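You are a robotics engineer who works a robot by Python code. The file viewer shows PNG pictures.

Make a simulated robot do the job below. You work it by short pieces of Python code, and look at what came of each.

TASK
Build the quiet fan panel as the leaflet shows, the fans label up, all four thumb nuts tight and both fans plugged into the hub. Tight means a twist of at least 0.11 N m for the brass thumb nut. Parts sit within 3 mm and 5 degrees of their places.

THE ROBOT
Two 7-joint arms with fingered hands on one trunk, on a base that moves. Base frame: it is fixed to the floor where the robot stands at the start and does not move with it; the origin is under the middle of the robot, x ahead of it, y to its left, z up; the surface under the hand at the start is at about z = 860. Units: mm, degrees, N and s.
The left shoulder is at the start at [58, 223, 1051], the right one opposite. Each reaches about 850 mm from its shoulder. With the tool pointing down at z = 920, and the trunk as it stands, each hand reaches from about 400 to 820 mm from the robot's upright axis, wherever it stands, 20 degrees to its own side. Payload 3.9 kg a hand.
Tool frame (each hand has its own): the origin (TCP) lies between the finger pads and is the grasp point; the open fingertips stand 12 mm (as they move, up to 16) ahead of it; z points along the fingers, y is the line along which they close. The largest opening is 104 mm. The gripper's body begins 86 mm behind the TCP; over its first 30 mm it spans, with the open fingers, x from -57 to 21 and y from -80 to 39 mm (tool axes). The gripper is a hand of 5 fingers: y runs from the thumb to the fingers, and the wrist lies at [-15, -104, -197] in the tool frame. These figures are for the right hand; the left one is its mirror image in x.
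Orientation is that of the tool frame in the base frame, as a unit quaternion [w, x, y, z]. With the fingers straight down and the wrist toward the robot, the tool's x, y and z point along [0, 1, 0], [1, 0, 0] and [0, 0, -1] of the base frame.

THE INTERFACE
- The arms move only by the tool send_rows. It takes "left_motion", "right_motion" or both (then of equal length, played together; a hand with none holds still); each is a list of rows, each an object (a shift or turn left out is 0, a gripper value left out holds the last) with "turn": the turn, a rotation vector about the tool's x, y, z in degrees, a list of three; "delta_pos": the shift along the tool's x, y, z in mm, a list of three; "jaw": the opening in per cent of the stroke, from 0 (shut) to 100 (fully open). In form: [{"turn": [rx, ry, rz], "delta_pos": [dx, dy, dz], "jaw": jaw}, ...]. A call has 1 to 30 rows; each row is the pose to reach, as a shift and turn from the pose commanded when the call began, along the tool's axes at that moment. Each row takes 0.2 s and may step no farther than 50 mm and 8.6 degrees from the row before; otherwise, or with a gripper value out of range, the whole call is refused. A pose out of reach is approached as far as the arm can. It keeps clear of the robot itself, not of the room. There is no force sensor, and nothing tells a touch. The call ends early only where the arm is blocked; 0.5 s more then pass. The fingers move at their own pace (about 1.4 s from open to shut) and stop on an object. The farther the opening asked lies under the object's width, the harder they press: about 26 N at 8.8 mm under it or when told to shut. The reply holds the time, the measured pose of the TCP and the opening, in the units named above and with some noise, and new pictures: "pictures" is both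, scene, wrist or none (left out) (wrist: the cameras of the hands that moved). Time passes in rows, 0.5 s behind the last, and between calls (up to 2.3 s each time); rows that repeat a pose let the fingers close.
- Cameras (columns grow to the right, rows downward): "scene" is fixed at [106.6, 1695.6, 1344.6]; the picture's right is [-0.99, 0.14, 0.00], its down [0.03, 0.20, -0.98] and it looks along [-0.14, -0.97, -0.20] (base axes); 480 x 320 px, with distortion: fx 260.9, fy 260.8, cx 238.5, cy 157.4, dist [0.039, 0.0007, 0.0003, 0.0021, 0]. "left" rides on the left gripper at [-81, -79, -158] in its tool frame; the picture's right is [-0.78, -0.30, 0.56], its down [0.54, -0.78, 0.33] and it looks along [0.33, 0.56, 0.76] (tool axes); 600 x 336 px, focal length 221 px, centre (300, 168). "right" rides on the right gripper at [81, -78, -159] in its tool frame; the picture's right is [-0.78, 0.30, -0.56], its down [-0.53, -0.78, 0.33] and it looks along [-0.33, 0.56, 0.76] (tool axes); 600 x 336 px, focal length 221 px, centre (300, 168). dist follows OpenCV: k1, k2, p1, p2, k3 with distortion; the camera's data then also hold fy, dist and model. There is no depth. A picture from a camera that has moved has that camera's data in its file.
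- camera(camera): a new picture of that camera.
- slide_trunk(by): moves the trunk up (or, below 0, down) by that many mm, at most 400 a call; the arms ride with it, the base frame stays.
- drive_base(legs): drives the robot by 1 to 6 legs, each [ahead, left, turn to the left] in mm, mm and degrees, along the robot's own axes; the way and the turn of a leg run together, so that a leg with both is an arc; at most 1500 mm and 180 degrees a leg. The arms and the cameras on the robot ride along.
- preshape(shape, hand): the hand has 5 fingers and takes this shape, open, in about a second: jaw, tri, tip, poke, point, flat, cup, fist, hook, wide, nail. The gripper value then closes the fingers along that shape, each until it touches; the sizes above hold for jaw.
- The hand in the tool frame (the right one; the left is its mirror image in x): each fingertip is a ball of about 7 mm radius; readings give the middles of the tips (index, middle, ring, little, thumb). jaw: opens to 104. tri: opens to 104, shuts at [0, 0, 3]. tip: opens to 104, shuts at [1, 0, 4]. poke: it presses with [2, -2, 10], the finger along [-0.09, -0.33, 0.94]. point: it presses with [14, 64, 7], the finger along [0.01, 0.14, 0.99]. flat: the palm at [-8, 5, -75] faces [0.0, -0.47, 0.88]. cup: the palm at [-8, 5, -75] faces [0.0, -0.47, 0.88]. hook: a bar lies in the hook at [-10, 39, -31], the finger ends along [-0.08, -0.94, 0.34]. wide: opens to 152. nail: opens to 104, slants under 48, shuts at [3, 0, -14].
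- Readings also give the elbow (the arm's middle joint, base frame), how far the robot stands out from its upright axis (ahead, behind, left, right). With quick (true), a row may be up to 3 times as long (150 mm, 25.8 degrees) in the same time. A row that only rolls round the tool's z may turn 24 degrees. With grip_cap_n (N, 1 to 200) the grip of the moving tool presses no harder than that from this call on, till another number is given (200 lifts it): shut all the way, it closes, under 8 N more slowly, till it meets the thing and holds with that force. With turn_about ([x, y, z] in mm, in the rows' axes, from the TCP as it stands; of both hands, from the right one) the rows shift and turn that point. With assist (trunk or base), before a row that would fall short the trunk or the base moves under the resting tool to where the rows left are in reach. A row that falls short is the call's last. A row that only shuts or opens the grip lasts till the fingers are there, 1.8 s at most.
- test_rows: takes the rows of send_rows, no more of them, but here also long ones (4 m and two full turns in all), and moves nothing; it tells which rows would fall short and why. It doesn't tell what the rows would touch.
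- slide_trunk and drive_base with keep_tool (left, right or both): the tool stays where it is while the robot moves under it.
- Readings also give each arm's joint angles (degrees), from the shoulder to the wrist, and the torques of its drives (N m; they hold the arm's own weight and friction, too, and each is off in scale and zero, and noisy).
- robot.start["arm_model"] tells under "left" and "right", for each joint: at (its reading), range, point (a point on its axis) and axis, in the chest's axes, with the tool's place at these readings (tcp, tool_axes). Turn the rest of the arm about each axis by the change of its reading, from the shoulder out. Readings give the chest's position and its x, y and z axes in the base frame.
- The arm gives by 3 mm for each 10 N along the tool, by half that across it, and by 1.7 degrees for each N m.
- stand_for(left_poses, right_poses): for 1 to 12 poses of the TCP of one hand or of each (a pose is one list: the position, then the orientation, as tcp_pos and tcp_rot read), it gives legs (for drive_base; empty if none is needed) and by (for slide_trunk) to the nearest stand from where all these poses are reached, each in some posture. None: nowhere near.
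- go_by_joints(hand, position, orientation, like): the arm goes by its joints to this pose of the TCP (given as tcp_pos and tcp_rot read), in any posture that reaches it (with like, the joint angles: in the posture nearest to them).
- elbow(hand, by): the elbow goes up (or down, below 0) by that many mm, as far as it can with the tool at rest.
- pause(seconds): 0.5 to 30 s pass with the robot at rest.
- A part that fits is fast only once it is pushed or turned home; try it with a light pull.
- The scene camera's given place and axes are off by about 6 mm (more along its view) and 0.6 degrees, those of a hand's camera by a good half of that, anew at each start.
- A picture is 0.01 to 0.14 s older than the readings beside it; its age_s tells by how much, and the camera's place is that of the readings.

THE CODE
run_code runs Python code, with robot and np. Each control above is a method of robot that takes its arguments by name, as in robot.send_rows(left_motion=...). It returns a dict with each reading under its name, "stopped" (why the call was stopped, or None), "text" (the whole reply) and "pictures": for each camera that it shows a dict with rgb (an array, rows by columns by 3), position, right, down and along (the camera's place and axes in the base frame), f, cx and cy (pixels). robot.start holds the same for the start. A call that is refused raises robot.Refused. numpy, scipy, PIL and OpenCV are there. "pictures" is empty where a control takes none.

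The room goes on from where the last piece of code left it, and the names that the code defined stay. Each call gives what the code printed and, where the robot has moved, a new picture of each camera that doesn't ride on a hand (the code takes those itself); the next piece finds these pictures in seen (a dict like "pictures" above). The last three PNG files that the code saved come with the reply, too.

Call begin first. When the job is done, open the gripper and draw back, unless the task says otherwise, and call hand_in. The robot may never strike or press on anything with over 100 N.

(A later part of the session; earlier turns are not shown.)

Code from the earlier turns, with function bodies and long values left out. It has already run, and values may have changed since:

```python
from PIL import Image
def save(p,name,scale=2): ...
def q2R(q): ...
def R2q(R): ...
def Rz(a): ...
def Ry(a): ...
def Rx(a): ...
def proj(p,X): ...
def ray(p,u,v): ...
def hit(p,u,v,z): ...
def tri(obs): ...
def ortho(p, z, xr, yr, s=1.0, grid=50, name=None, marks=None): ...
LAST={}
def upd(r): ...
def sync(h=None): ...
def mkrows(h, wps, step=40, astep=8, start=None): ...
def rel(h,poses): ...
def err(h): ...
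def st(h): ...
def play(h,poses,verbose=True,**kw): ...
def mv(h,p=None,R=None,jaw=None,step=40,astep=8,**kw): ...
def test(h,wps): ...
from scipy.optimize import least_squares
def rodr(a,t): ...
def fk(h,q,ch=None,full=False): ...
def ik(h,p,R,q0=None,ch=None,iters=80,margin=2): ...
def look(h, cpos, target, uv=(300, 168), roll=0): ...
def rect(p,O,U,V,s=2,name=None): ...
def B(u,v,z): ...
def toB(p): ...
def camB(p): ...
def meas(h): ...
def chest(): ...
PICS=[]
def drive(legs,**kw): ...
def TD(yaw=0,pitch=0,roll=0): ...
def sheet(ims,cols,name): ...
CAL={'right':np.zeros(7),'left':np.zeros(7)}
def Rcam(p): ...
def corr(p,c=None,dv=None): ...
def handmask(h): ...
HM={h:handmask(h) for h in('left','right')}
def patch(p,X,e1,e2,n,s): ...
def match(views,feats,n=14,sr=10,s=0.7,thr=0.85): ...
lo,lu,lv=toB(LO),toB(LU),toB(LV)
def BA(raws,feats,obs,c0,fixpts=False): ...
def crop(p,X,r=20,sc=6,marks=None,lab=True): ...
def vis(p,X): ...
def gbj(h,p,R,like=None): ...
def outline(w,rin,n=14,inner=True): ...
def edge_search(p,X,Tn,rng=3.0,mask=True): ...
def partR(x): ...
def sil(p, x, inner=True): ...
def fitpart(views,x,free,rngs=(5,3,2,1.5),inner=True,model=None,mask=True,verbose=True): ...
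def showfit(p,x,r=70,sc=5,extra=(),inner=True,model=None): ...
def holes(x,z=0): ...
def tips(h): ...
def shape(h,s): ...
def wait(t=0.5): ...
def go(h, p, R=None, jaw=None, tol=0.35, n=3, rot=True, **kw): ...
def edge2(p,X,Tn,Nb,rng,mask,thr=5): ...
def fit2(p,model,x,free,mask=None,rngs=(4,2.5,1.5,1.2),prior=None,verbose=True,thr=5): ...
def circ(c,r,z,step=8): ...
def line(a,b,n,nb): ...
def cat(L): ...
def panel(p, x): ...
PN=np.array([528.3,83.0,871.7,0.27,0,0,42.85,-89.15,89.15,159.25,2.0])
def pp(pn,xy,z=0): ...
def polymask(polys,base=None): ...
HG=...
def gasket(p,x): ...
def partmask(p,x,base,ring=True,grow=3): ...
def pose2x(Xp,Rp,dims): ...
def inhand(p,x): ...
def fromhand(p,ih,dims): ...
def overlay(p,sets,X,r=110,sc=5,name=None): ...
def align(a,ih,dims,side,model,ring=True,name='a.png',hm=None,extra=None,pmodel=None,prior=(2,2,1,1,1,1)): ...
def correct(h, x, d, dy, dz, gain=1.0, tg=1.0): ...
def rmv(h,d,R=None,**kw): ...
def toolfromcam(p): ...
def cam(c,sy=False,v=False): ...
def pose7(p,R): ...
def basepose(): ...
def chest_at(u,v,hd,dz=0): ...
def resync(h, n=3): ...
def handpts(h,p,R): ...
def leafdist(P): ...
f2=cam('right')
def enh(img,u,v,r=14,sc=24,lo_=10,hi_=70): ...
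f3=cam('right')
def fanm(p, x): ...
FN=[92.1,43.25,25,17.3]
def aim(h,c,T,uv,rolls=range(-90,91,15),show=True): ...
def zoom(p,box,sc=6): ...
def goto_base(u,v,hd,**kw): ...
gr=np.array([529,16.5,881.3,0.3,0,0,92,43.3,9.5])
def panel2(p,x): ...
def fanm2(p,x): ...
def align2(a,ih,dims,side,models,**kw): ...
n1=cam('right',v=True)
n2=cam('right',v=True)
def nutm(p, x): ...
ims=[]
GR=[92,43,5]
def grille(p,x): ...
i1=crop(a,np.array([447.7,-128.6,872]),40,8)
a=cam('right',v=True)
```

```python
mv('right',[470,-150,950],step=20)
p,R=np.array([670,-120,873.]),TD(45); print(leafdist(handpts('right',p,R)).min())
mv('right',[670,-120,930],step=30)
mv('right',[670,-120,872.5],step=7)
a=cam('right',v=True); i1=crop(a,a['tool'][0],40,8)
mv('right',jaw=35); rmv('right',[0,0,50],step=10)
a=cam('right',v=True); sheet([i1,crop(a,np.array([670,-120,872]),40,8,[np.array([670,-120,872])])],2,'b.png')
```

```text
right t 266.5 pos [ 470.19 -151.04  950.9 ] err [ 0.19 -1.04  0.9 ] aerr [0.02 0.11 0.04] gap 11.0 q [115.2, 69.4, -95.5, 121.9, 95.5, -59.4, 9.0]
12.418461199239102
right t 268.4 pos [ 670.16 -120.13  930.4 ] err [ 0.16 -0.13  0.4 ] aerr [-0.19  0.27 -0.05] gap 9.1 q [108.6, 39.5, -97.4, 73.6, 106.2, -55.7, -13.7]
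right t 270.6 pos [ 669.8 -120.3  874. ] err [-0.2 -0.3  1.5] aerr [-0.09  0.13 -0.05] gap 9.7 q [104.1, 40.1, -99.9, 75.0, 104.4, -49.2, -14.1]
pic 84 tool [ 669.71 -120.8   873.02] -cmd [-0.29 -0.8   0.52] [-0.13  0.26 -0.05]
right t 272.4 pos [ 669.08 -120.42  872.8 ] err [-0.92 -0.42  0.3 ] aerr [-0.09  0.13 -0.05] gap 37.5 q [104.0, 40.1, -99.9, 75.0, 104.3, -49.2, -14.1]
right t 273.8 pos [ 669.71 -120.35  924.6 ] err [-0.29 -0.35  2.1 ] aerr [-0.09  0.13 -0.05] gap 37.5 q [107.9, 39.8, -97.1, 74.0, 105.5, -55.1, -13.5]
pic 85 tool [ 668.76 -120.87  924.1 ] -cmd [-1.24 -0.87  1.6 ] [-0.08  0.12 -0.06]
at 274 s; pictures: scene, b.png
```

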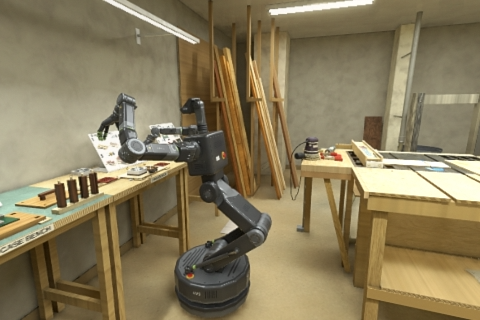

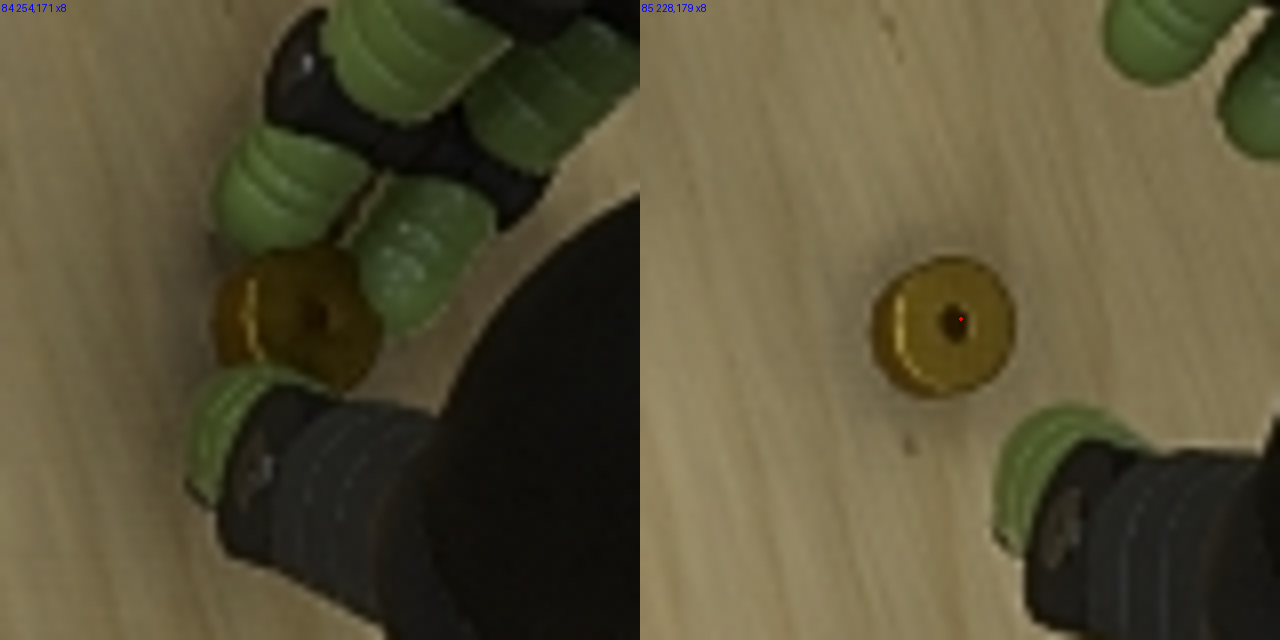

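```python
NUTS=[(669.5,-120.3),(653.3,-39.4),(698.8,37.5),(767.8,442.2)]
mv('right',[560,-200,1000],jaw=100); mv('right',[400,-400,1100],TD(30))
print(LAST['left_joint angles'])
PL=[([925,214,878],TD(-90,0,0)),([925,214,878],Ry(-10)@TD(-90)),([800,250,1220],TD(-90)),([560,-170,1180],TD(-90)),([528,17,900],TD(-90))]
for bp in [(200,100,-20),(170,130,-30),(200,50,-10),(100,-100,0),(100,-200,0)]:
    ch=chest_at(*bp); print(bp)
    for q0 in ([110,40,-60,90,80,-80,100],[95,30,-65,90,-95,75,0]):
        print('  ',[(lambda r:(r[0].round().astype(int).tolist(),round(float(r[1]))))(ik('left',np.array(p,float),R,q0,ch)) for p,R in PL])
```

```text
right t 275.1 pos [ 560.44 -201.2  1000.  ] err [ 0.44 -1.2   0.  ] aerr [-0.11  0.02 -0.05] gap 102.1 q [119.3, 61.6, -96.1, 96.6, 107.7, -64.9, -10.1]
right t 277.0 pos [ 399.92 -400.95 1103.7 ] err [-0.08 -0.95  3.7 ] aerr [-0.14 -0.07  0.11] gap 102.1 q [132.9, 89.1, -80.6, 97.7, 108.9, -98.0, -13.2]
[117.7, 70.6, -55.9, 108.5, 86.8, -111.3, 40.9]
(200, 100, -20)
   [([90, 35, -59, 31, 100, -89, -76], 0), ([84, 45, -58, 52, 99, -78, -71], 0), ([131, 41, -76, 41, 117, -113, -50], 0), ([121, 2, -62, 72, 100, -86, 9], 0), ([86, 43, -72, 135, 78, -68, 22], 0)]
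   [([91, 36, -63, 31, -76, 88, 104], 0), ([85, 45, -60, 52, -79, 78, 109], 0), ([131, 41, -76, 41, -63, 113, 130], 0), ([150, 4, -110, 72, -30, 59, 170], 0), ([38, 9, -20, 135, -124, 113, 170], 31)]
(170, 130, -30)
   [([88, 45, -57, 32, 100, -88, -75], 0), ([82, 55, -57, 53, 101, -77, -70], 0), ([135, 49, -82, 42, 116, -113, -49], 0), ([119, 9, -63, 71, 97, -88, 9], 0), ([85, 52, -71, 134, 77, -68, 23], 0)]
   [([90, 46, -62, 32, -76, 87, 105], 0), ([83, 55, -59, 53, -78, 76, 110], 0), ([135, 49, -82, 42, -64, 113, 131], 0), ([151, 9, -118, 71, -30, 59, 169], 0), ([37, 13, -12, 135, -125, 113, 170], 31)]
(200, 50, -10)
   [([93, 23, -57, 19, 96, -90, -84], 20), ([91, 27, -59, 28, 98, -83, -86], 0), ([137, 22, -130, 15, 162, -113, -73], 5), ([120, -1, -60, 73, 103, -86, 4], 0), ([85, 41, -71, 132, 84, -68, 10], 0)]
   [([94, 23, -66, 19, -76, 89, 95], 21), ([92, 27, -62, 28, -79, 82, 94], 0), ([138, 21, -145, 14, -4, 113, 105], 5), ([144, 4, -97, 73, -38, 64, 170], 0), ([44, 10, -25, 132, -116, 113, 170], 19)]
(100, -100, 0)
   [([97, 15, -60, 4, 95, -86, -101], 142), ([93, 22, -59, 19, 96, -79, -100], 120), ([124, 27, -56, 19, 91, -113, -79], 124), ([116, 6, -57, 64, 108, -95, -19], 0), ([78, 48, -60, 110, 102, -77, -32], 0)]
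   [([94, 22, -64, 19, -80, 84, 86], 143), ([93, 22, -63, 19, -80, 78, 80], 120), ([124, 27, -63, 21, -80, 108, 101], 119), ([119, 7, -63, 64, -66, 91, 159], 0), ([81, 49, -64, 110, -77, 74, 148], 0)]
(100, -200, 0)
   [([98, 22, -59, 4, 93, -89, -106], 166), ([93, 28, -57, 19, 95, -82, -105], 143), ([126, 34, -60, 19, 90, -113, -86], 150), ([113, 19, -53, 73, 111, -100, -21], 0), ([73, 60, -53, 107, 109, -82, -46], 0)]
   [([95, 28, -64, 19, -82, 87, 79], 166), ([93, 29, -62, 19, -80, 81, 74], 143), ([128, 34, -72, 19, -76, 111, 93], 150), ([119, 22, -64, 73, -61, 94, 156], 0), ([80, 62, -63, 107, -67, 77, 132], 0)]
at 277 s; pictures: scene
```

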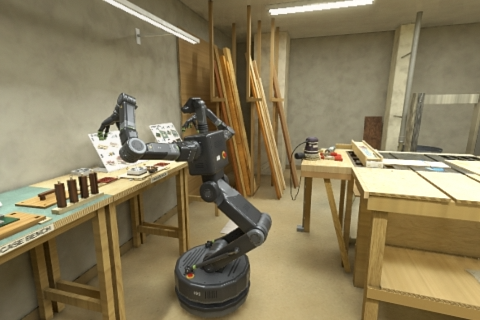

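```python
shape('left','tri')
mv('left',[520,300,1100],TD(-45))
LV_=[]
for p,R in [([560,150,990],TD(-90)),([545,135,950],TD(-90)),([600,180,990],TD(-45)),([580,230,1000],TD(0))]:
    print(ik('left',np.array(p,float),R)[1]); mv('left',p,R,step=30); LV_.append(cam('left',v=True))
sheet([Image.fromarray(p['rgb']) for p in LV_],2,'a.png')
fl=np.r_[pp(PN,(0,66),34.85)+[-0.15,0.29,0],-89.8,0,0,FN]
for p in LV_:
    x=fit2(p,fanm,fl,[0,1,2,3],rngs=(6,4,2.5,2),thr=3); pn=fit2(p,panel2,PN,[0,1,2,3],partmask(p,x,HM['left'],False),rngs=(6,4,2.5,2),thr=2)
    print('   ',Rcam(p).T@(fl[:3]-x[:3]),Rcam(p).T@(PN[:3]-pn[:3]))
```

```text
tri 102.2 [[-8.5, 57.6, 3.0], [8.5, 58.9, 4.0], [25.0, -6.4, -52.4], [36.4, -9.5, -57.0], [0.2, -58.7, 1.5]]
left t 280.4 pos [ 519.65  300.36 1101.1 ] err [-0.35  0.36  1.1 ] aerr [-0.09 -0.07 -0.08] gap 102.2 q [104.7, 55.2, -56.4, 96.7, 99.5, -91.1, 0.8]
0.01725835641125803
left t 282.4 pos [560.48 150.58 989.7 ] err [ 0.48  0.58 -0.3 ] aerr [ 0.14 -0.09 -0.07] gap 102.2 q [93.6, 31.5, -60.5, 80.5, 105.6, -87.8, -38.8]
pic 86 tool [560.49 150.57 989.01] -cmd [ 0.49  0.57 -0.99] [ 0.08 -0.13 -0.01]
0.013849996541795275
left t 283.2 pos [546.43 137.4  948.3 ] err [ 1.43  2.4  -1.7 ] aerr [ 0.02 -0.11  0.04] gap 102.2 q [88.7, 32.7, -61.3, 87.0, 102.8, -83.2, -36.5]
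pic 87 tool [546.4  136.47 948.5 ] -cmd [ 1.4   1.47 -1.5 ] [ 0.   -0.05  0.23]
0.008233091298184397
left t 284.9 pos [600.35 180.53 989.6 ] err [ 0.35  0.53 -0.4 ] aerr [-0.12 -0.23 -0.19] gap 102.2 q [95.1, 38.6, -64.7, 91.3, 84.0, -76.5, 6.2]
pic 88 tool [599.45 181.4  987.84] -cmd [-0.55  1.4  -2.16] [-0.04 -0.11 -0.15]
0.019044490392492144
left t 286.6 pos [ 579.95  231.15 1000.9 ] err [-0.05  1.15  0.9 ] aerr [-0.32 -0.07  0.09] gap 102.2 q [100.9, 43.2, -69.9, 105.3, 65.3, -91.6, 57.6]
pic 89 tool [ 578.78  231.21 1000.25] -cmd [-1.22  1.21  0.25] [-0.2  -0.14  0.16]
fit [529.28 147.48 904.   -89.91   0.     0.    92.1   43.25  25.    17.3 ] n 161 med 0.314 sd [0.1  0.12 0.28 0.15]
fit [529.45  81.3  870.11   0.09   0.     0.    42.85 -89.15  89.15 159.25   2.  ] n 156 med 0.159 sd [0.05 0.05 0.11 0.03]
    [ 0.24 -0.21 -3.43] [ 0.51  0.18 -2.54]
fit [530.32 147.69 903.17 -89.41   0.     0.    92.1   43.25  25.    17.3 ] n 125 med 0.253 sd [0.09 0.09 0.21 0.15]
fit [530.47  81.66 869.02   0.37   0.     0.    42.85 -89.15  89.15 159.25   2.  ] n 125 med 0.167 sd [0.05 0.05 0.1  0.03]
    [ 0.51 -1.2  -4.29] [ 0.58 -1.   -3.51]
fit [527.77 149.2  903.27 -89.98   0.     0.    92.1   43.25  25.    17.3 ] n 172 med 0.243 sd [0.04 0.06 0.17 0.07]
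fit [527.94  82.86 868.4    0.16   0.     0.    42.85 -89.15  89.15 159.25   2.  ] n 155 med 0.069 sd [0.03 0.05 0.07 0.02]
    [-1.91 -1.03 -2.47] [-2.16 -1.03 -2.3 ]
fit [526.28 149.51 904.71 -89.85   0.     0.    92.1   43.25  25.    17.3 ] n 172 med 0.193 sd [0.03 0.04 0.16 0.07]
fit [ 20047.3   15486.38 -48611.68   -336.91      0.        0.       42.85    -89.15     89.15    159.25      2.  ] n 154 med 0.198 sd [2463.81 1940.26 6252.82    5.42]
    [-1.31 -1.95 -0.61] [ -9755.38  -9663.98 -53649.8 ]
at 287 s; pictures: scene, a.png
```

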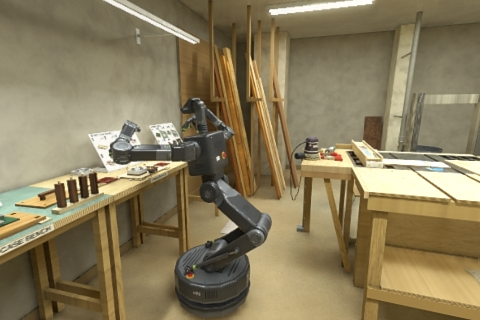

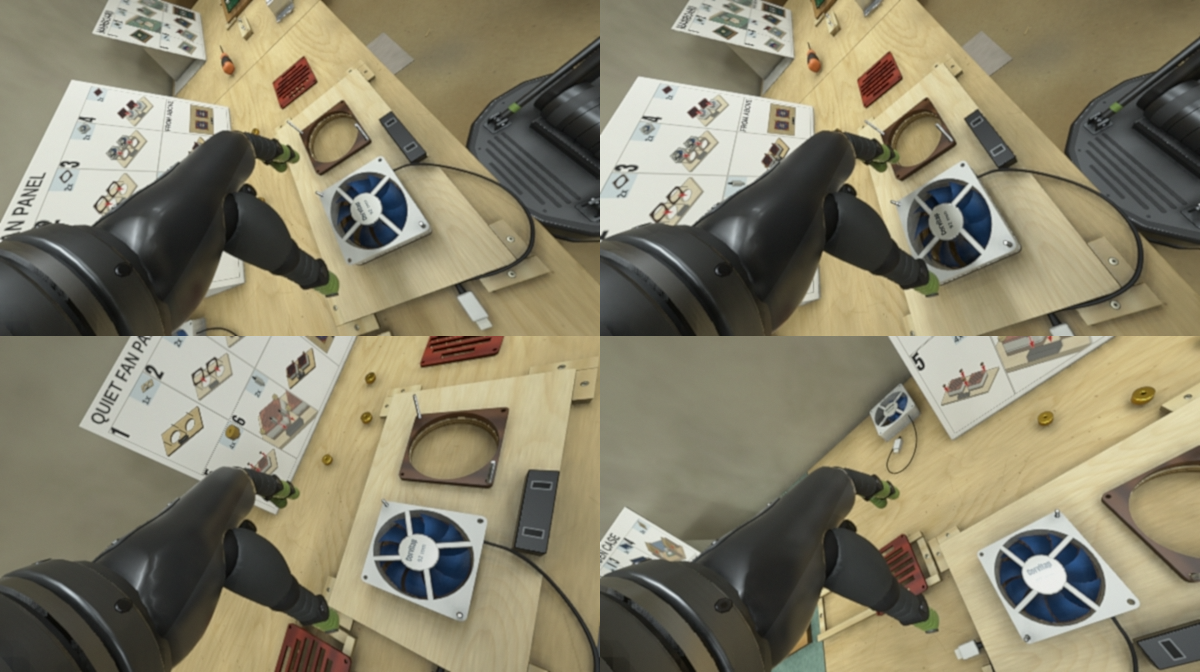

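```python
CAL['left']=np.array([-0.6,-1,-2.7,0,0,0,0.])
Es=[]
for p0 in LV_:
    p=corr(p0); x=fit2(p,fanm,fl,[0,1,2,3],rngs=(4,2.5,2),thr=3,prior=[3,3,3,1],verbose=False); m=partmask(p,gr,partmask(p,x,HM['left'],False),False)
    pn=fit2(p,panel2,PN,[0,1,2,3],m,rngs=(4,2.5,2),thr=2,prior=[3,3,3,1],verbose=False)
    Es.append([(fanm(p,fl)[0],)+edge2(p,*fanm(p,x),2,HM['left'],3),(panel2(p,PN)[0],)+edge2(p,*panel2(p,pn),2,m,2)])
def res(z):
    r=[]
    for i,p0 in enumerate(LV_):
        p=corr(p0,np.r_[z[:6],0],z[6+6*i:12+6*i])
        for X,e,n,ok in Es[i]: r.append((((proj(p,X)-e)*n).sum(1))[ok]/0.3)
    return np.concatenate(r+[(z[6:].reshape(-1,6)/[.6,.6,.6,.07,.07,.07]).ravel(),z[:6]/[4,4,4,.4,.4,.4]])
s=least_squares(res,np.r_[CAL['left'][:6],np.zeros(24)],loss='soft_l1'); print(s.x[:6],s.x[6:].reshape(-1,6))
CAL['left'][:6]=s.x[:6]
mv('left',[600,300,1050],TD(-60))
goto_base(175,130,-25)
R2=Ry(-8)@TD(-90); print(R2)
p=np.array([880,240,990.]); print(test('left',[(p,R2,None),([923,214,930],R2,None),([923,214,878],R2,None)]))
for p in ([880,240,990.],[923,214,930],[923,214,878]): P=handpts('left',np.array(p),R2); print(leafdist(P).min(),P[:,0].max())
```

```text
[-0.18 -1.27 -2.61 -0.07 -0.15  0.02] [[-0.83  0.1  -0.06  0.23  0.01  0.08]
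 [-1.47  0.84  0.11  0.06 -0.06 -0.16]
 [ 0.62  0.5   0.71 -0.05 -0.04  0.04]
 [ 1.38  0.64 -0.73 -0.04 -0.12 -0.02]]
left t 288.6 pos [ 600.39  301.59 1051.  ] err [0.39 1.59 1.  ] aerr [-0.1  -0.05 -0.07] gap 102.2 q [100.2, 45.4, -59.3, 75.0, 101.3, -89.0, -27.1]
base None [213.4, 42.8, -50.3] [175.32 128.98   0.  ]
(np.float64(175.31802015111919), np.float64(128.97671034063387), -25.299999999999997) elbows [ 628.43  407.35 1091.9 ] [   4.41 -398.47 1090.5 ]
[[ 0.99  0.    0.14]
 [ 0.   -1.    0.  ]
 [ 0.14  0.   -0.99]]
every row is in reach
left fingertips at the last pose, as now bent (base frame): [[896.0, -246.0, 875.0], [911.0, -254.0, 876.0], [946.0, -197.0, 937.0], [955.0, -201.0, 945.0], [953.0, -142.0, 877.0]]
26.63273777242968 938.8272789966118
33.391819665299465 981.8272789966118
39.881970691347426 981.8272789966118
at 291 s; pictures: scene
```

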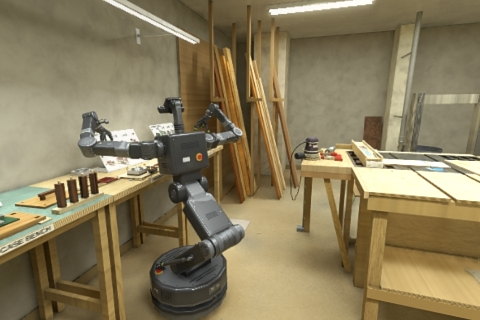

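```python
p,R=meas('left'); print(p,leafdist(handpts('left',p,R)).round(),tips('left'))
b=cam('left'); 
mv('left',[740,130,1060],step=20); mv('left',[780,290,1020],R2,step=25); resync('left',2)
b=cam('left',v=True)
im=overlay(b,[(np.array([lo+lu*i+lv*j for i in np.linspace(0,1,30) for j in (0,1)]+[lo+lv*j for j in np.linspace(0,1,30)]),(255,0,0))],np.array([800,150,900.]),r=165,sc=3,name='a.png'); save(b,'b.png')
```

```text
[ 794.77  106.24 1049.  ] [ 43.   4.  70.  38. 107.  79.  99.  74. 132. 108. 170. 148. 231. 186.] [[ 791.28   48.12 1045.89]
 [ 808.33   48.3  1044.88]
 [ 818.97  115.56 1104.41]
 [ 830.59  117.05 1111.3 ]
 [ 790.5   165.79 1047.12]]
left t 292.8 pos [ 740.51  127.94 1060.2 ] err [ 0.51 -2.06  0.2 ] aerr [ 0.03 -0.11 -0.  ] gap 102.2 q [99.0, 52.9, -56.3, 90.1, 104.0, -89.6, -18.3]
left t 295.4 pos [ 780.47  290.46 1020.2 ] err [0.47 0.46 0.2 ] aerr [ 0.19 -0.3   0.12] gap 102.2 q [90.4, 73.0, -52.6, 88.1, 109.8, -89.6, -48.0]
resync [ 0.41 -0.08  0.06] [ 0.13 -0.28  0.12]
pic 91 tool [ 780.37  290.11 1019.56] -cmd [-0.04  0.18 -0.5 ] [0.05 0.07 0.08]
at 296 s; pictures: scene, a.png, b.png
```

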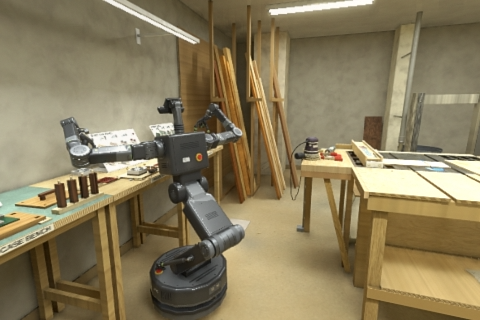

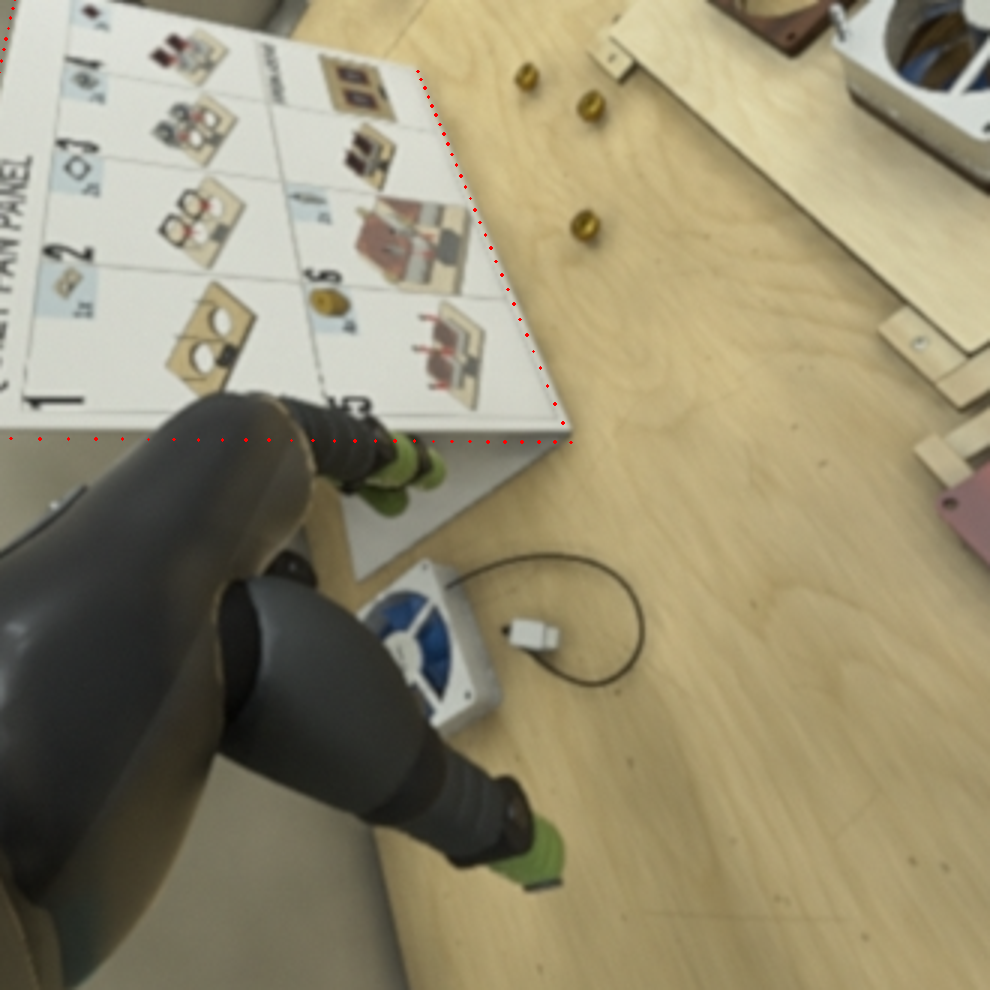

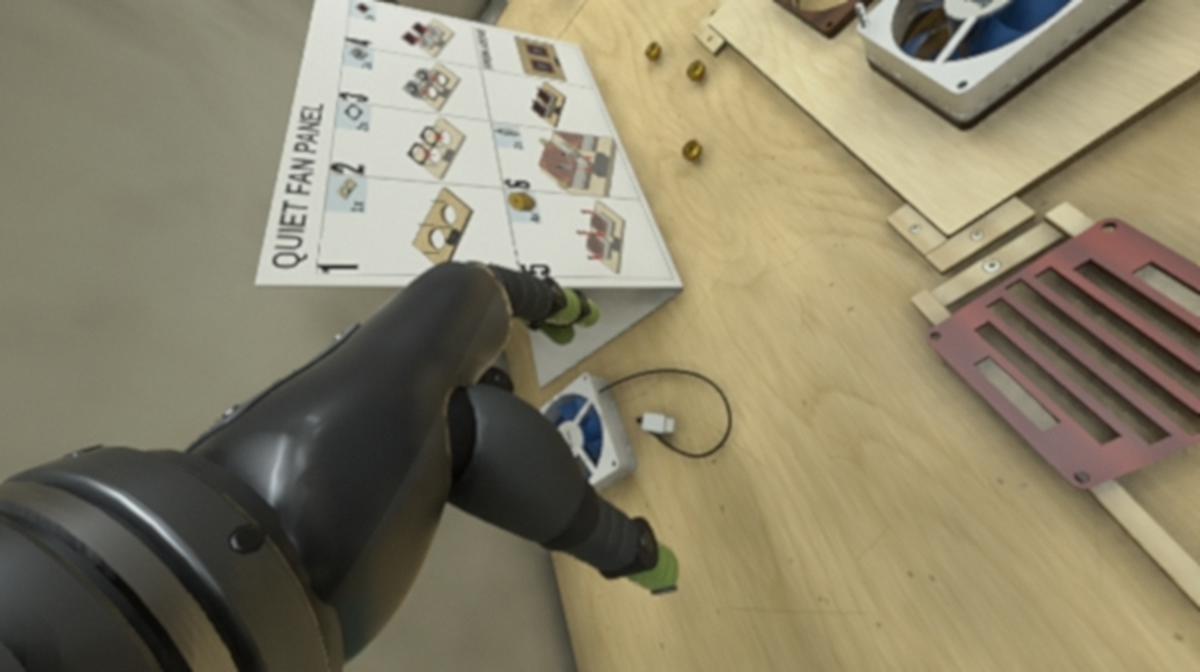

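```python
mv('left',[915,245,960],R2,step=20); mv('left',[923,216,925],step=10)
b=cam('left',v=True); x=fit2(b,fanm,[925,214,885,-90,0,0]+FN,[0,1,2,3],rngs=(6,4,2.5,2),thr=3,prior=[4,4,2,3])
overlay(b,[(fanm(b,x)[0][fit2.ok],(255,0,0))],x[:3],name='a.png'); print(LAST['left_finger_gap'],tips('left'),toB(LAST['left_elbow']))
```

```text
left t 298.6 pos [913.99 245.47 959.7 ] err [-1.01  0.47 -0.3 ] aerr [-0.38  0.16 -0.03] gap 102.2 q [93.2, 48.8, -56.7, 47.7, 99.3, -88.6, -68.4]
left t 300.1 pos [921.97 216.31 925.  ] err [-1.03  0.31  0.  ] aerr [-0.26  0.19 -0.03] gap 102.2 q [90.0, 45.5, -56.7, 46.2, 98.3, -84.5, -68.9]
pic 92 tool [923.12 214.5  924.62] -cmd [ 0.12 -1.5  -0.38] [-0.32  0.19 -0.01]
fit [925.36 213.   884.93 -90.07   0.     0.    92.1   43.25  25.    17.3 ] n 130 med 0.257 sd [0.14 0.14 0.27 0.15]
102.2 [[913.93 158.69 921.14]
 [930.9  157.39 922.46]
 [939.11 223.87 983.24]
 [949.76 224.4  991.66]
 [923.16 276.   922.87]] [ 629.51  407.63 1046.5 ]
at 300 s; pictures: scene, a.png
```

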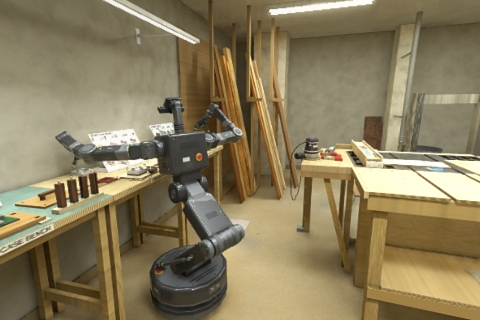

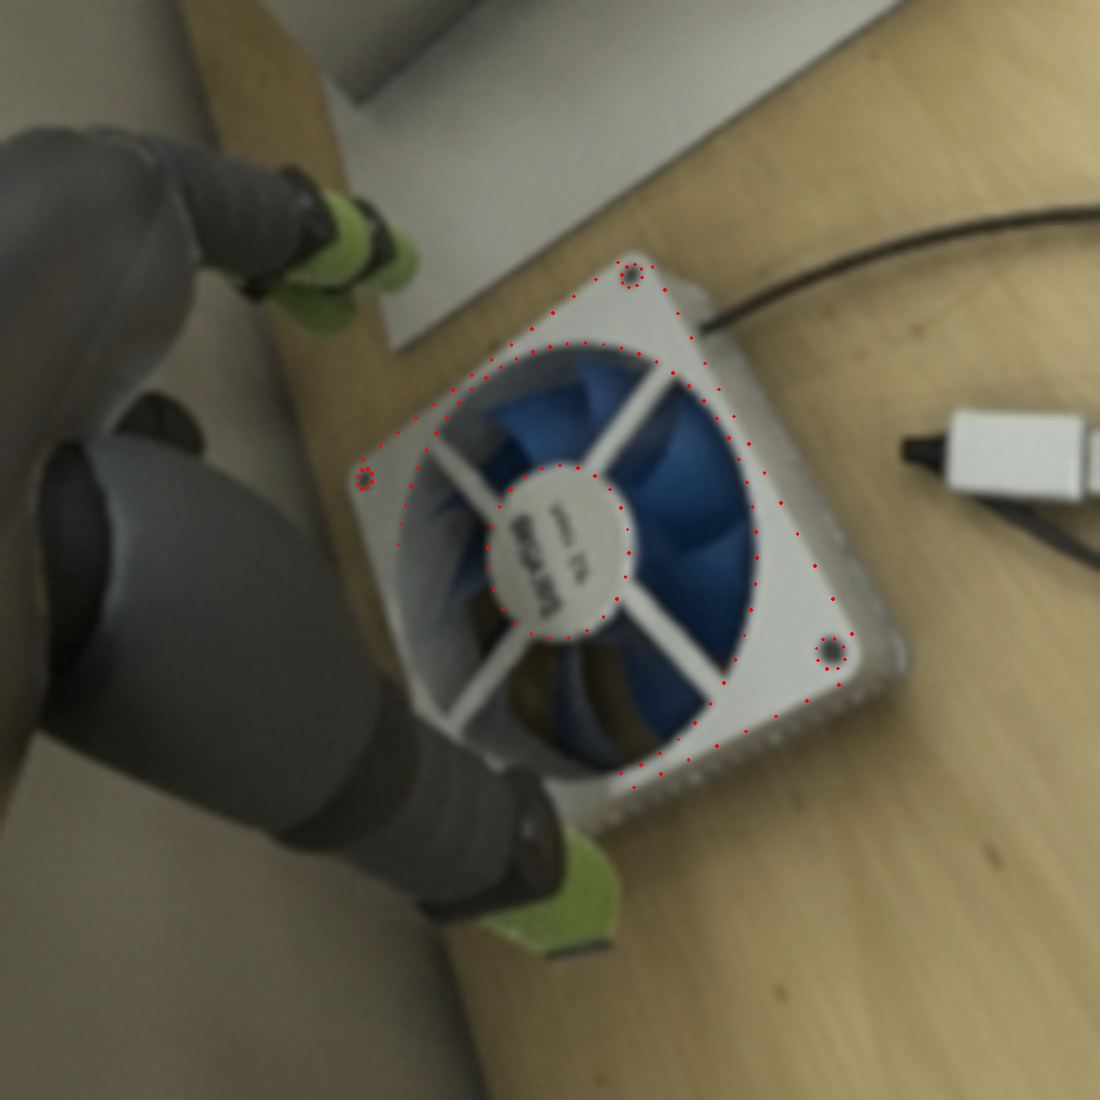

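```python
mv('left',[924.8,214.5,900],step=8); mv('left',[924.8,214.5,878],step=6)
mv('left',jaw=80); wait(0.7); print(LAST['left_finger_gap'],LAST['left_fingertips'])
rmv('left',[0,0,30],step=7)
HGL=HG[:,::-1].copy()
b=cam('left',v=True); x=fit2(b,fanm,list(b['tool'][0]+[0.5,0,7])+[-90,0,0]+FN,[0,1,2,3,4,5],HGL,rngs=(6,4,2.5,2),thr=3,prior=[4,4,2,3,2,2]); IHL=inhand(b,x); print(IHL[0])
overlay(b,[(fanm(b,x)[0][fit2.ok],(255,0,0))],x[:3],name='a.png')
```

```text
left t 302.1 pos [923.48 214.48 901.3 ] err [-1.32 -0.02  1.3 ] aerr [-0.26  0.19 -0.03] gap 102.2 q [87.8, 45.6, -58.3, 46.0, 99.8, -81.6, -70.5]
left t 303.3 pos [924.38 214.45 879.2 ] err [-0.42 -0.05  1.2 ] aerr [-0.36  0.05  0.08] gap 102.2 q [85.2, 45.7, -57.7, 46.2, 99.8, -79.7, -71.6]
left t 304.3 pos [924.38 214.45 879.1 ] err [-0.42 -0.05  1.1 ] aerr [-0.36  0.05  0.08] gap 88.5 q [85.1, 45.7, -57.7, 46.3, 99.8, -79.7, -71.6]
88.4 [[-9.3, 50.8, 3.3], [8.7, 51.1, 4.4], [25.2, -8.5, -62.6], [36.3, -8.4, -68.9], [0.7, -50.8, 2.7]]
left t 306.5 pos [924.72 213.95 908.2 ] err [-0.08 -0.55  0.2 ] aerr [-0.36  0.05  0.08] gap 89.1 q [88.3, 45.3, -57.3, 45.8, 98.8, -82.6, -70.1]
pic 93 tool [923.04 213.69 907.26] -cmd [-1.76 -0.81 -0.74] [-0.27  0.24  0.02]
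fit [923.64 214.   913.59 -91.09  -0.48  -0.06  92.1   43.25  25.    17.3 ] n 85 med 0.238 sd [0.26 0.32 0.6  0.25 0.3  0.38]
[ 1.45 -0.28 -6.19]
at 307 s; pictures: scene, a.png
```

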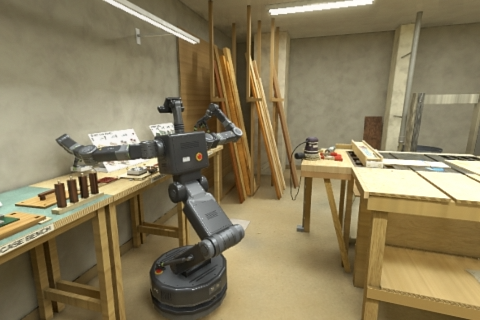

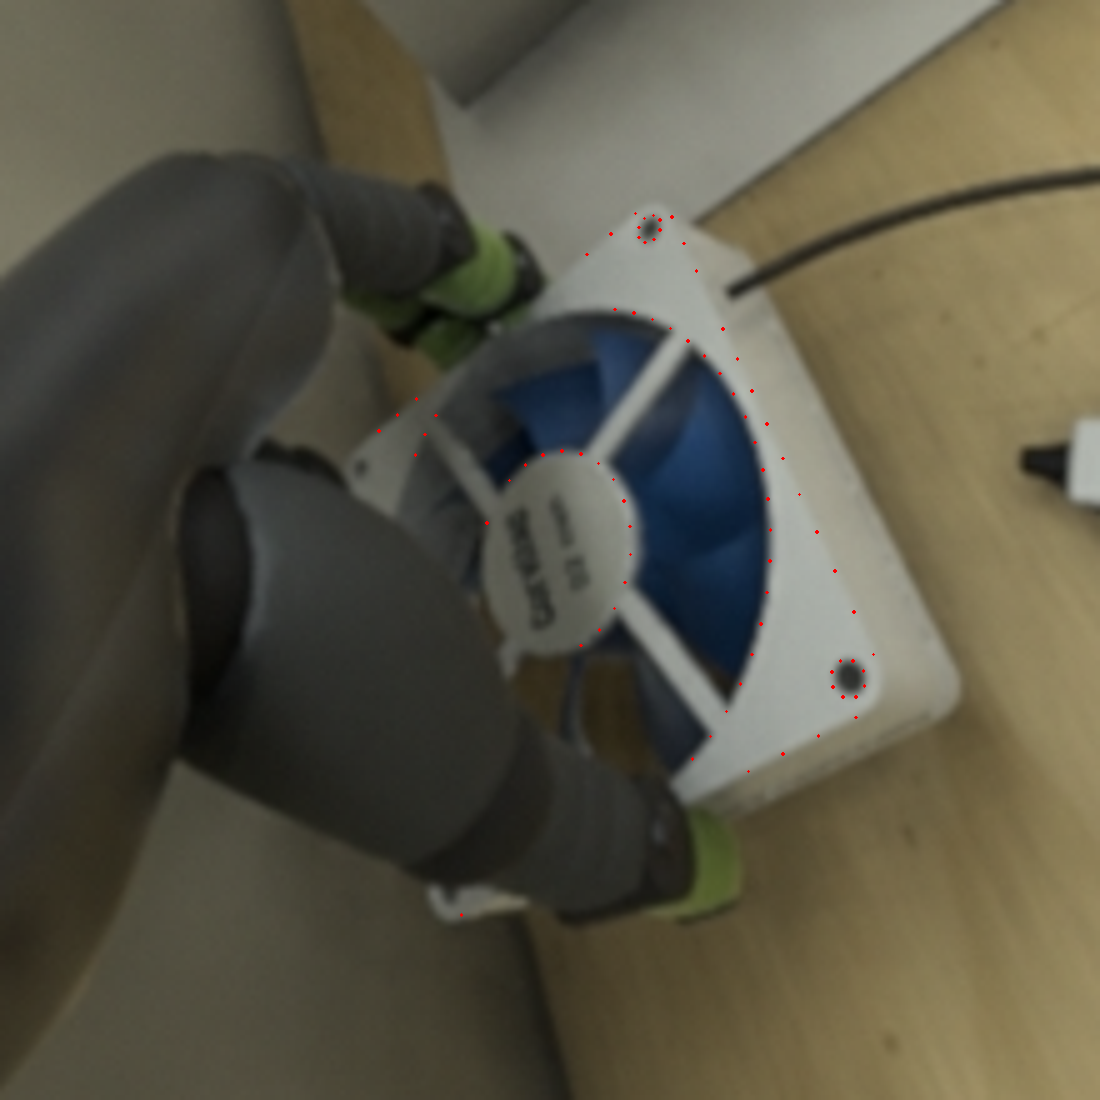

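```python
W=[([890,260,935],R2,None),([850,290,1020],R2,None),([810,290,1130],R2,None),([760,290,1245],R2,None)]
print(test('left',W))
play('left',mkrows('left',W[:2],step=8)); b1=cam('left')
play('left',mkrows('left',W[2:],step=8)); wait(2); b=cam('left',v=True)
sheet([Image.fromarray(p['rgb']).resize((900,504)) for p in (b1,b)],1,'a.png')
```

```text
every row is in reach
left fingertips at the last pose, as now bent (base frame): [[783.0, -100.0, 1241.0], [799.0, -108.0, 1243.0], [829.0, -60.0, 1313.0], [839.0, -63.0, 1321.0], [834.0, -12.0, 1242.0]]
left t 311.9 pos [ 850.19  290.97 1020.5 ] err [0.19 0.97 0.5 ] aerr [-0.38  0.16  0.08] gap 88.9 q [93.9, 61.7, -52.9, 66.9, 103.7, -94.5, -58.1]
left t 319.6 pos [ 759.23  290.59 1246.2 ] err [-0.77  0.59  1.2 ] aerr [-0.22  0.08 -0.25] gap 87.9 q [133.4, 52.4, -67.7, 55.7, 110.9, -114.5, -44.2]
pic 95 tool [ 760.2   292.28 1244.7 ] -cmd [ 0.2   2.28 -0.3 ] [-0.14  0.17 -0.26]
at 322 s; pictures: scene, a.png
```

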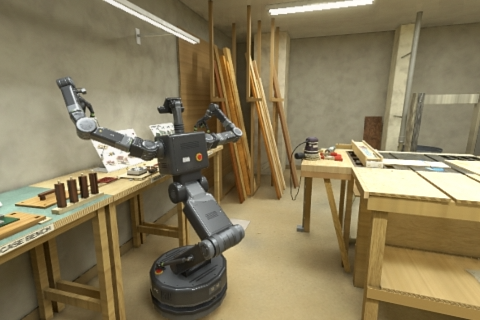

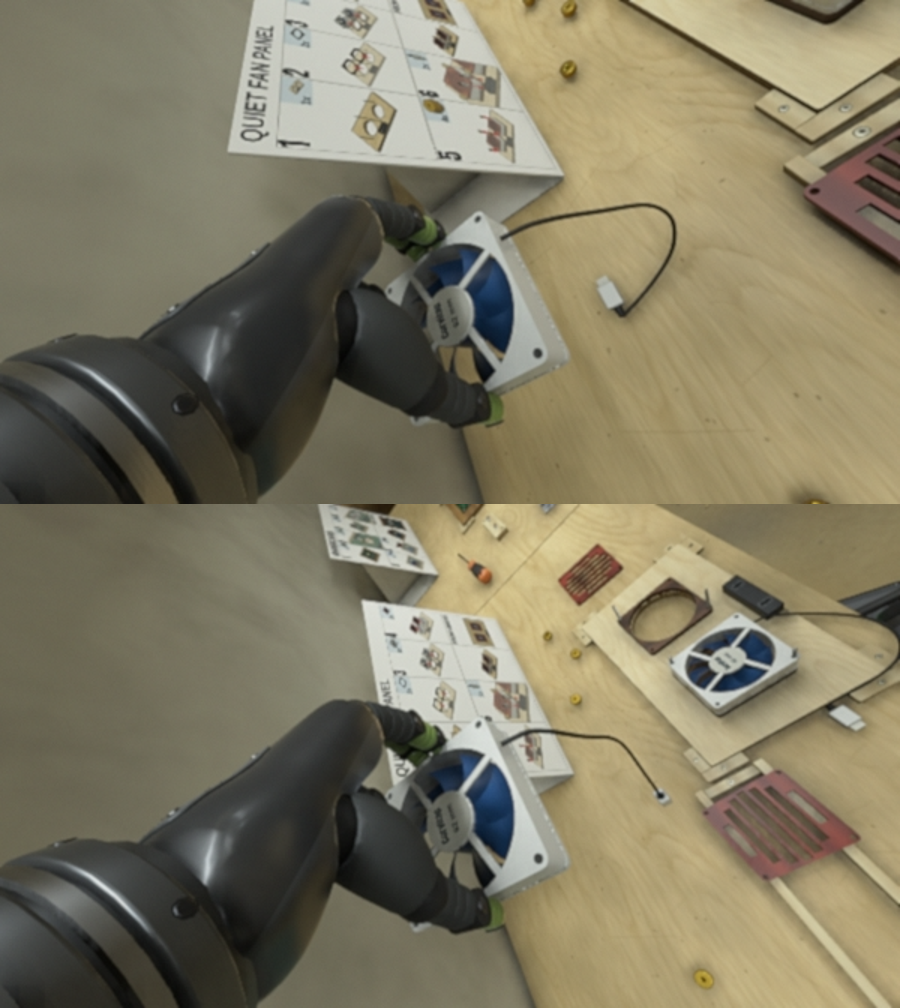

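```python
P2=hit(b,662/1.5,(797-504)/1.5,960); print(P2,P2-b['tool'][0])
ch=chest_at(100,-100,0)
for p in ([620,150,1245],[560,-180,1245],[528,17,900]): print(ik('left',np.array(p,float),R2),ik('left',np.array(p,float),R2,None,ch))
print(test('left',[([600,60,1245],R2,None)]))
print(meas('right')[0])
```

```text
[680.75 268.56 960.  ] [ -79.45  -23.72 -284.7 ]
(array([133.72,  49.27, -66.  ,  89.62, 119.81, -99.94,  -8.66]), np.float64(0.032147946549732825)) (array([ 130.46,   31.07,  -71.42,   40.98,  120.12, -112.85,  -59.51]), np.float64(0.07340536770116168))
(array([134.83,  -1.68, -73.28,  52.12, 106.62, -85.39,  -3.01]), np.float64(0.03571350699783045)) (array([130.47,   3.45, -67.28,  53.88, 116.7 , -90.64, -26.71]), np.float64(0.03635309342143074))
(array([100.64,  44.6 , -87.05, 135.32,  70.63, -62.35,  28.86]), np.float64(0.02363916170702835)) (array([ 92.95,  53.56, -79.09, 116.01, 102.49, -61.65, -33.04]), np.float64(0.0052872565560107155))
every row is in reach
left fingertips at the last pose, as now bent (base frame): [[541.0, -238.0, 1242.0], [557.0, -247.0, 1244.0], [586.0, -200.0, 1315.0], [597.0, -203.0, 1322.0], [592.0, -151.0, 1244.0]]
[ 315.33 -444.81 1102.8 ]
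at 322 s; pictures: scene
```

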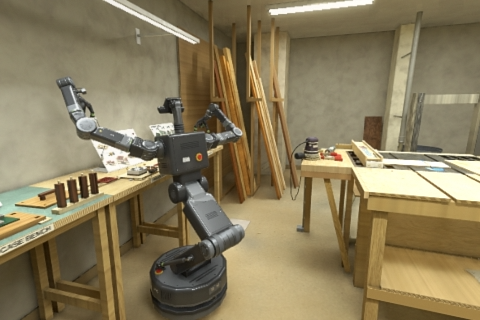

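```python
mv('left',[620,60,1250],step=10)
goto_base(100,-100,0,keep_tool='left')
print(test('left',[([548,-185,1245],R2,None),([548,-185,1150],R2,None),([530,-100,1060],R2,None),([528,17,900],R2,None)]))
mv('left',[548,-185,1245],R2,step=10); wait(2)
b=cam('left',v=True); save(b,'a.png')
```

```text
left t 329.6 pos [ 619.64   61.32 1252.9 ] err [-0.36  1.32  2.9 ] aerr [ 0.01  0.12 -0.37] gap 88.6 q [133.7, 37.3, -68.8, 83.4, 116.1, -94.7, -5.8]
base None [47.6, -133.1, -24.6] [  99.39 -100.51    0.  ]
(np.float64(99.39074130063163), np.float64(-100.51293719572082), 0.3999999999999986) elbows [ 407.78  246.86 1236.5 ] [ 170.38 -650.99 1093.6 ]
every row is in reach
left fingertips at the last pose, as now bent (base frame): [[456.0, -249.0, 896.0], [472.0, -257.0, 898.0], [501.0, -210.0, 969.0], [511.0, -214.0, 976.0], [507.0, -161.0, 898.0]]
left t 346.5 pos [ 546.36 -185.92 1245.4 ] err [-1.64 -0.92  0.4 ] aerr [-0.03  0.24 -0.12] gap 87.4 q [130.2, 5.0, -67.3, 58.7, 117.4, -89.4, -23.6]
pic 96 tool [ 546.74 -185.17 1244.04] -cmd [-1.26 -0.17 -0.96] [ 0.04  0.24 -0.15]
at 349 s; pictures: scene, a.png
```

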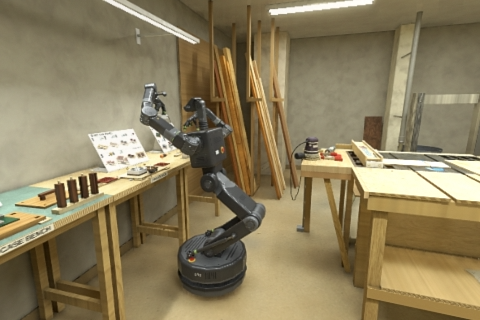

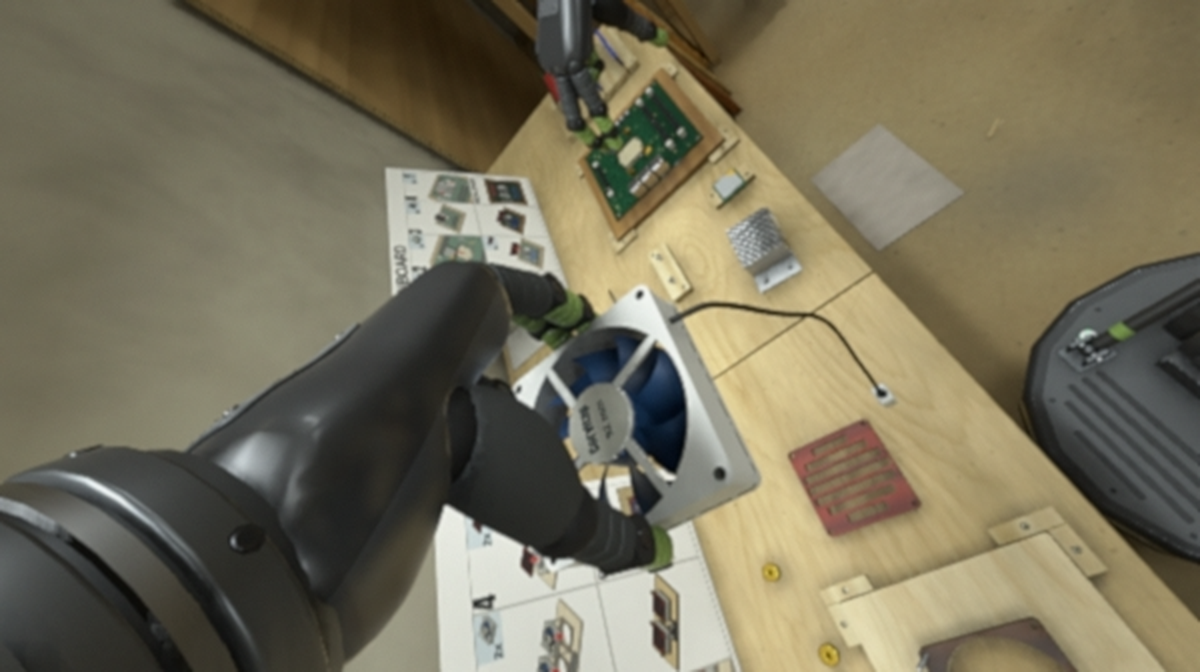

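```python
print(hit(b,883/2,395/2,960))
rmv('left',[3,-10,-75],step=6); wait(1)
ims=[]
for dd in ([0,10,-25],[0,35,-40],[-5,50,-45],[-10,55,-45]):
    rmv('left',dd,step=5,verbose=False); b=cam('left'); ims.append(Image.fromarray(b['rgb']).crop((250,0,600,336)).resize((700,672),Image.BICUBIC))
sheet(ims,2,'a.png'); st('left')
```

```text
[ 468.81 -204.83  960.  ]
left t 351.8 pos [ 549.81 -197.11 1170.8 ] err [-1.19 -2.11  0.8 ] aerr [ 0.08  0.26 -0.11] gap 87.4 q [123.0, 9.2, -70.5, 72.9, 113.9, -80.8, -19.2]
left t 365.0 pos [ 535.15  -45.94 1017.2 ] err [-0.85 -0.94  2.2 ] aerr [-0.03  0.24 -0.12] gap 87.4 q [103.6, 40.4, -72.1, 108.1, 107.9, -71.9, -22.6]
at 365 s; pictures: scene, a.png
```

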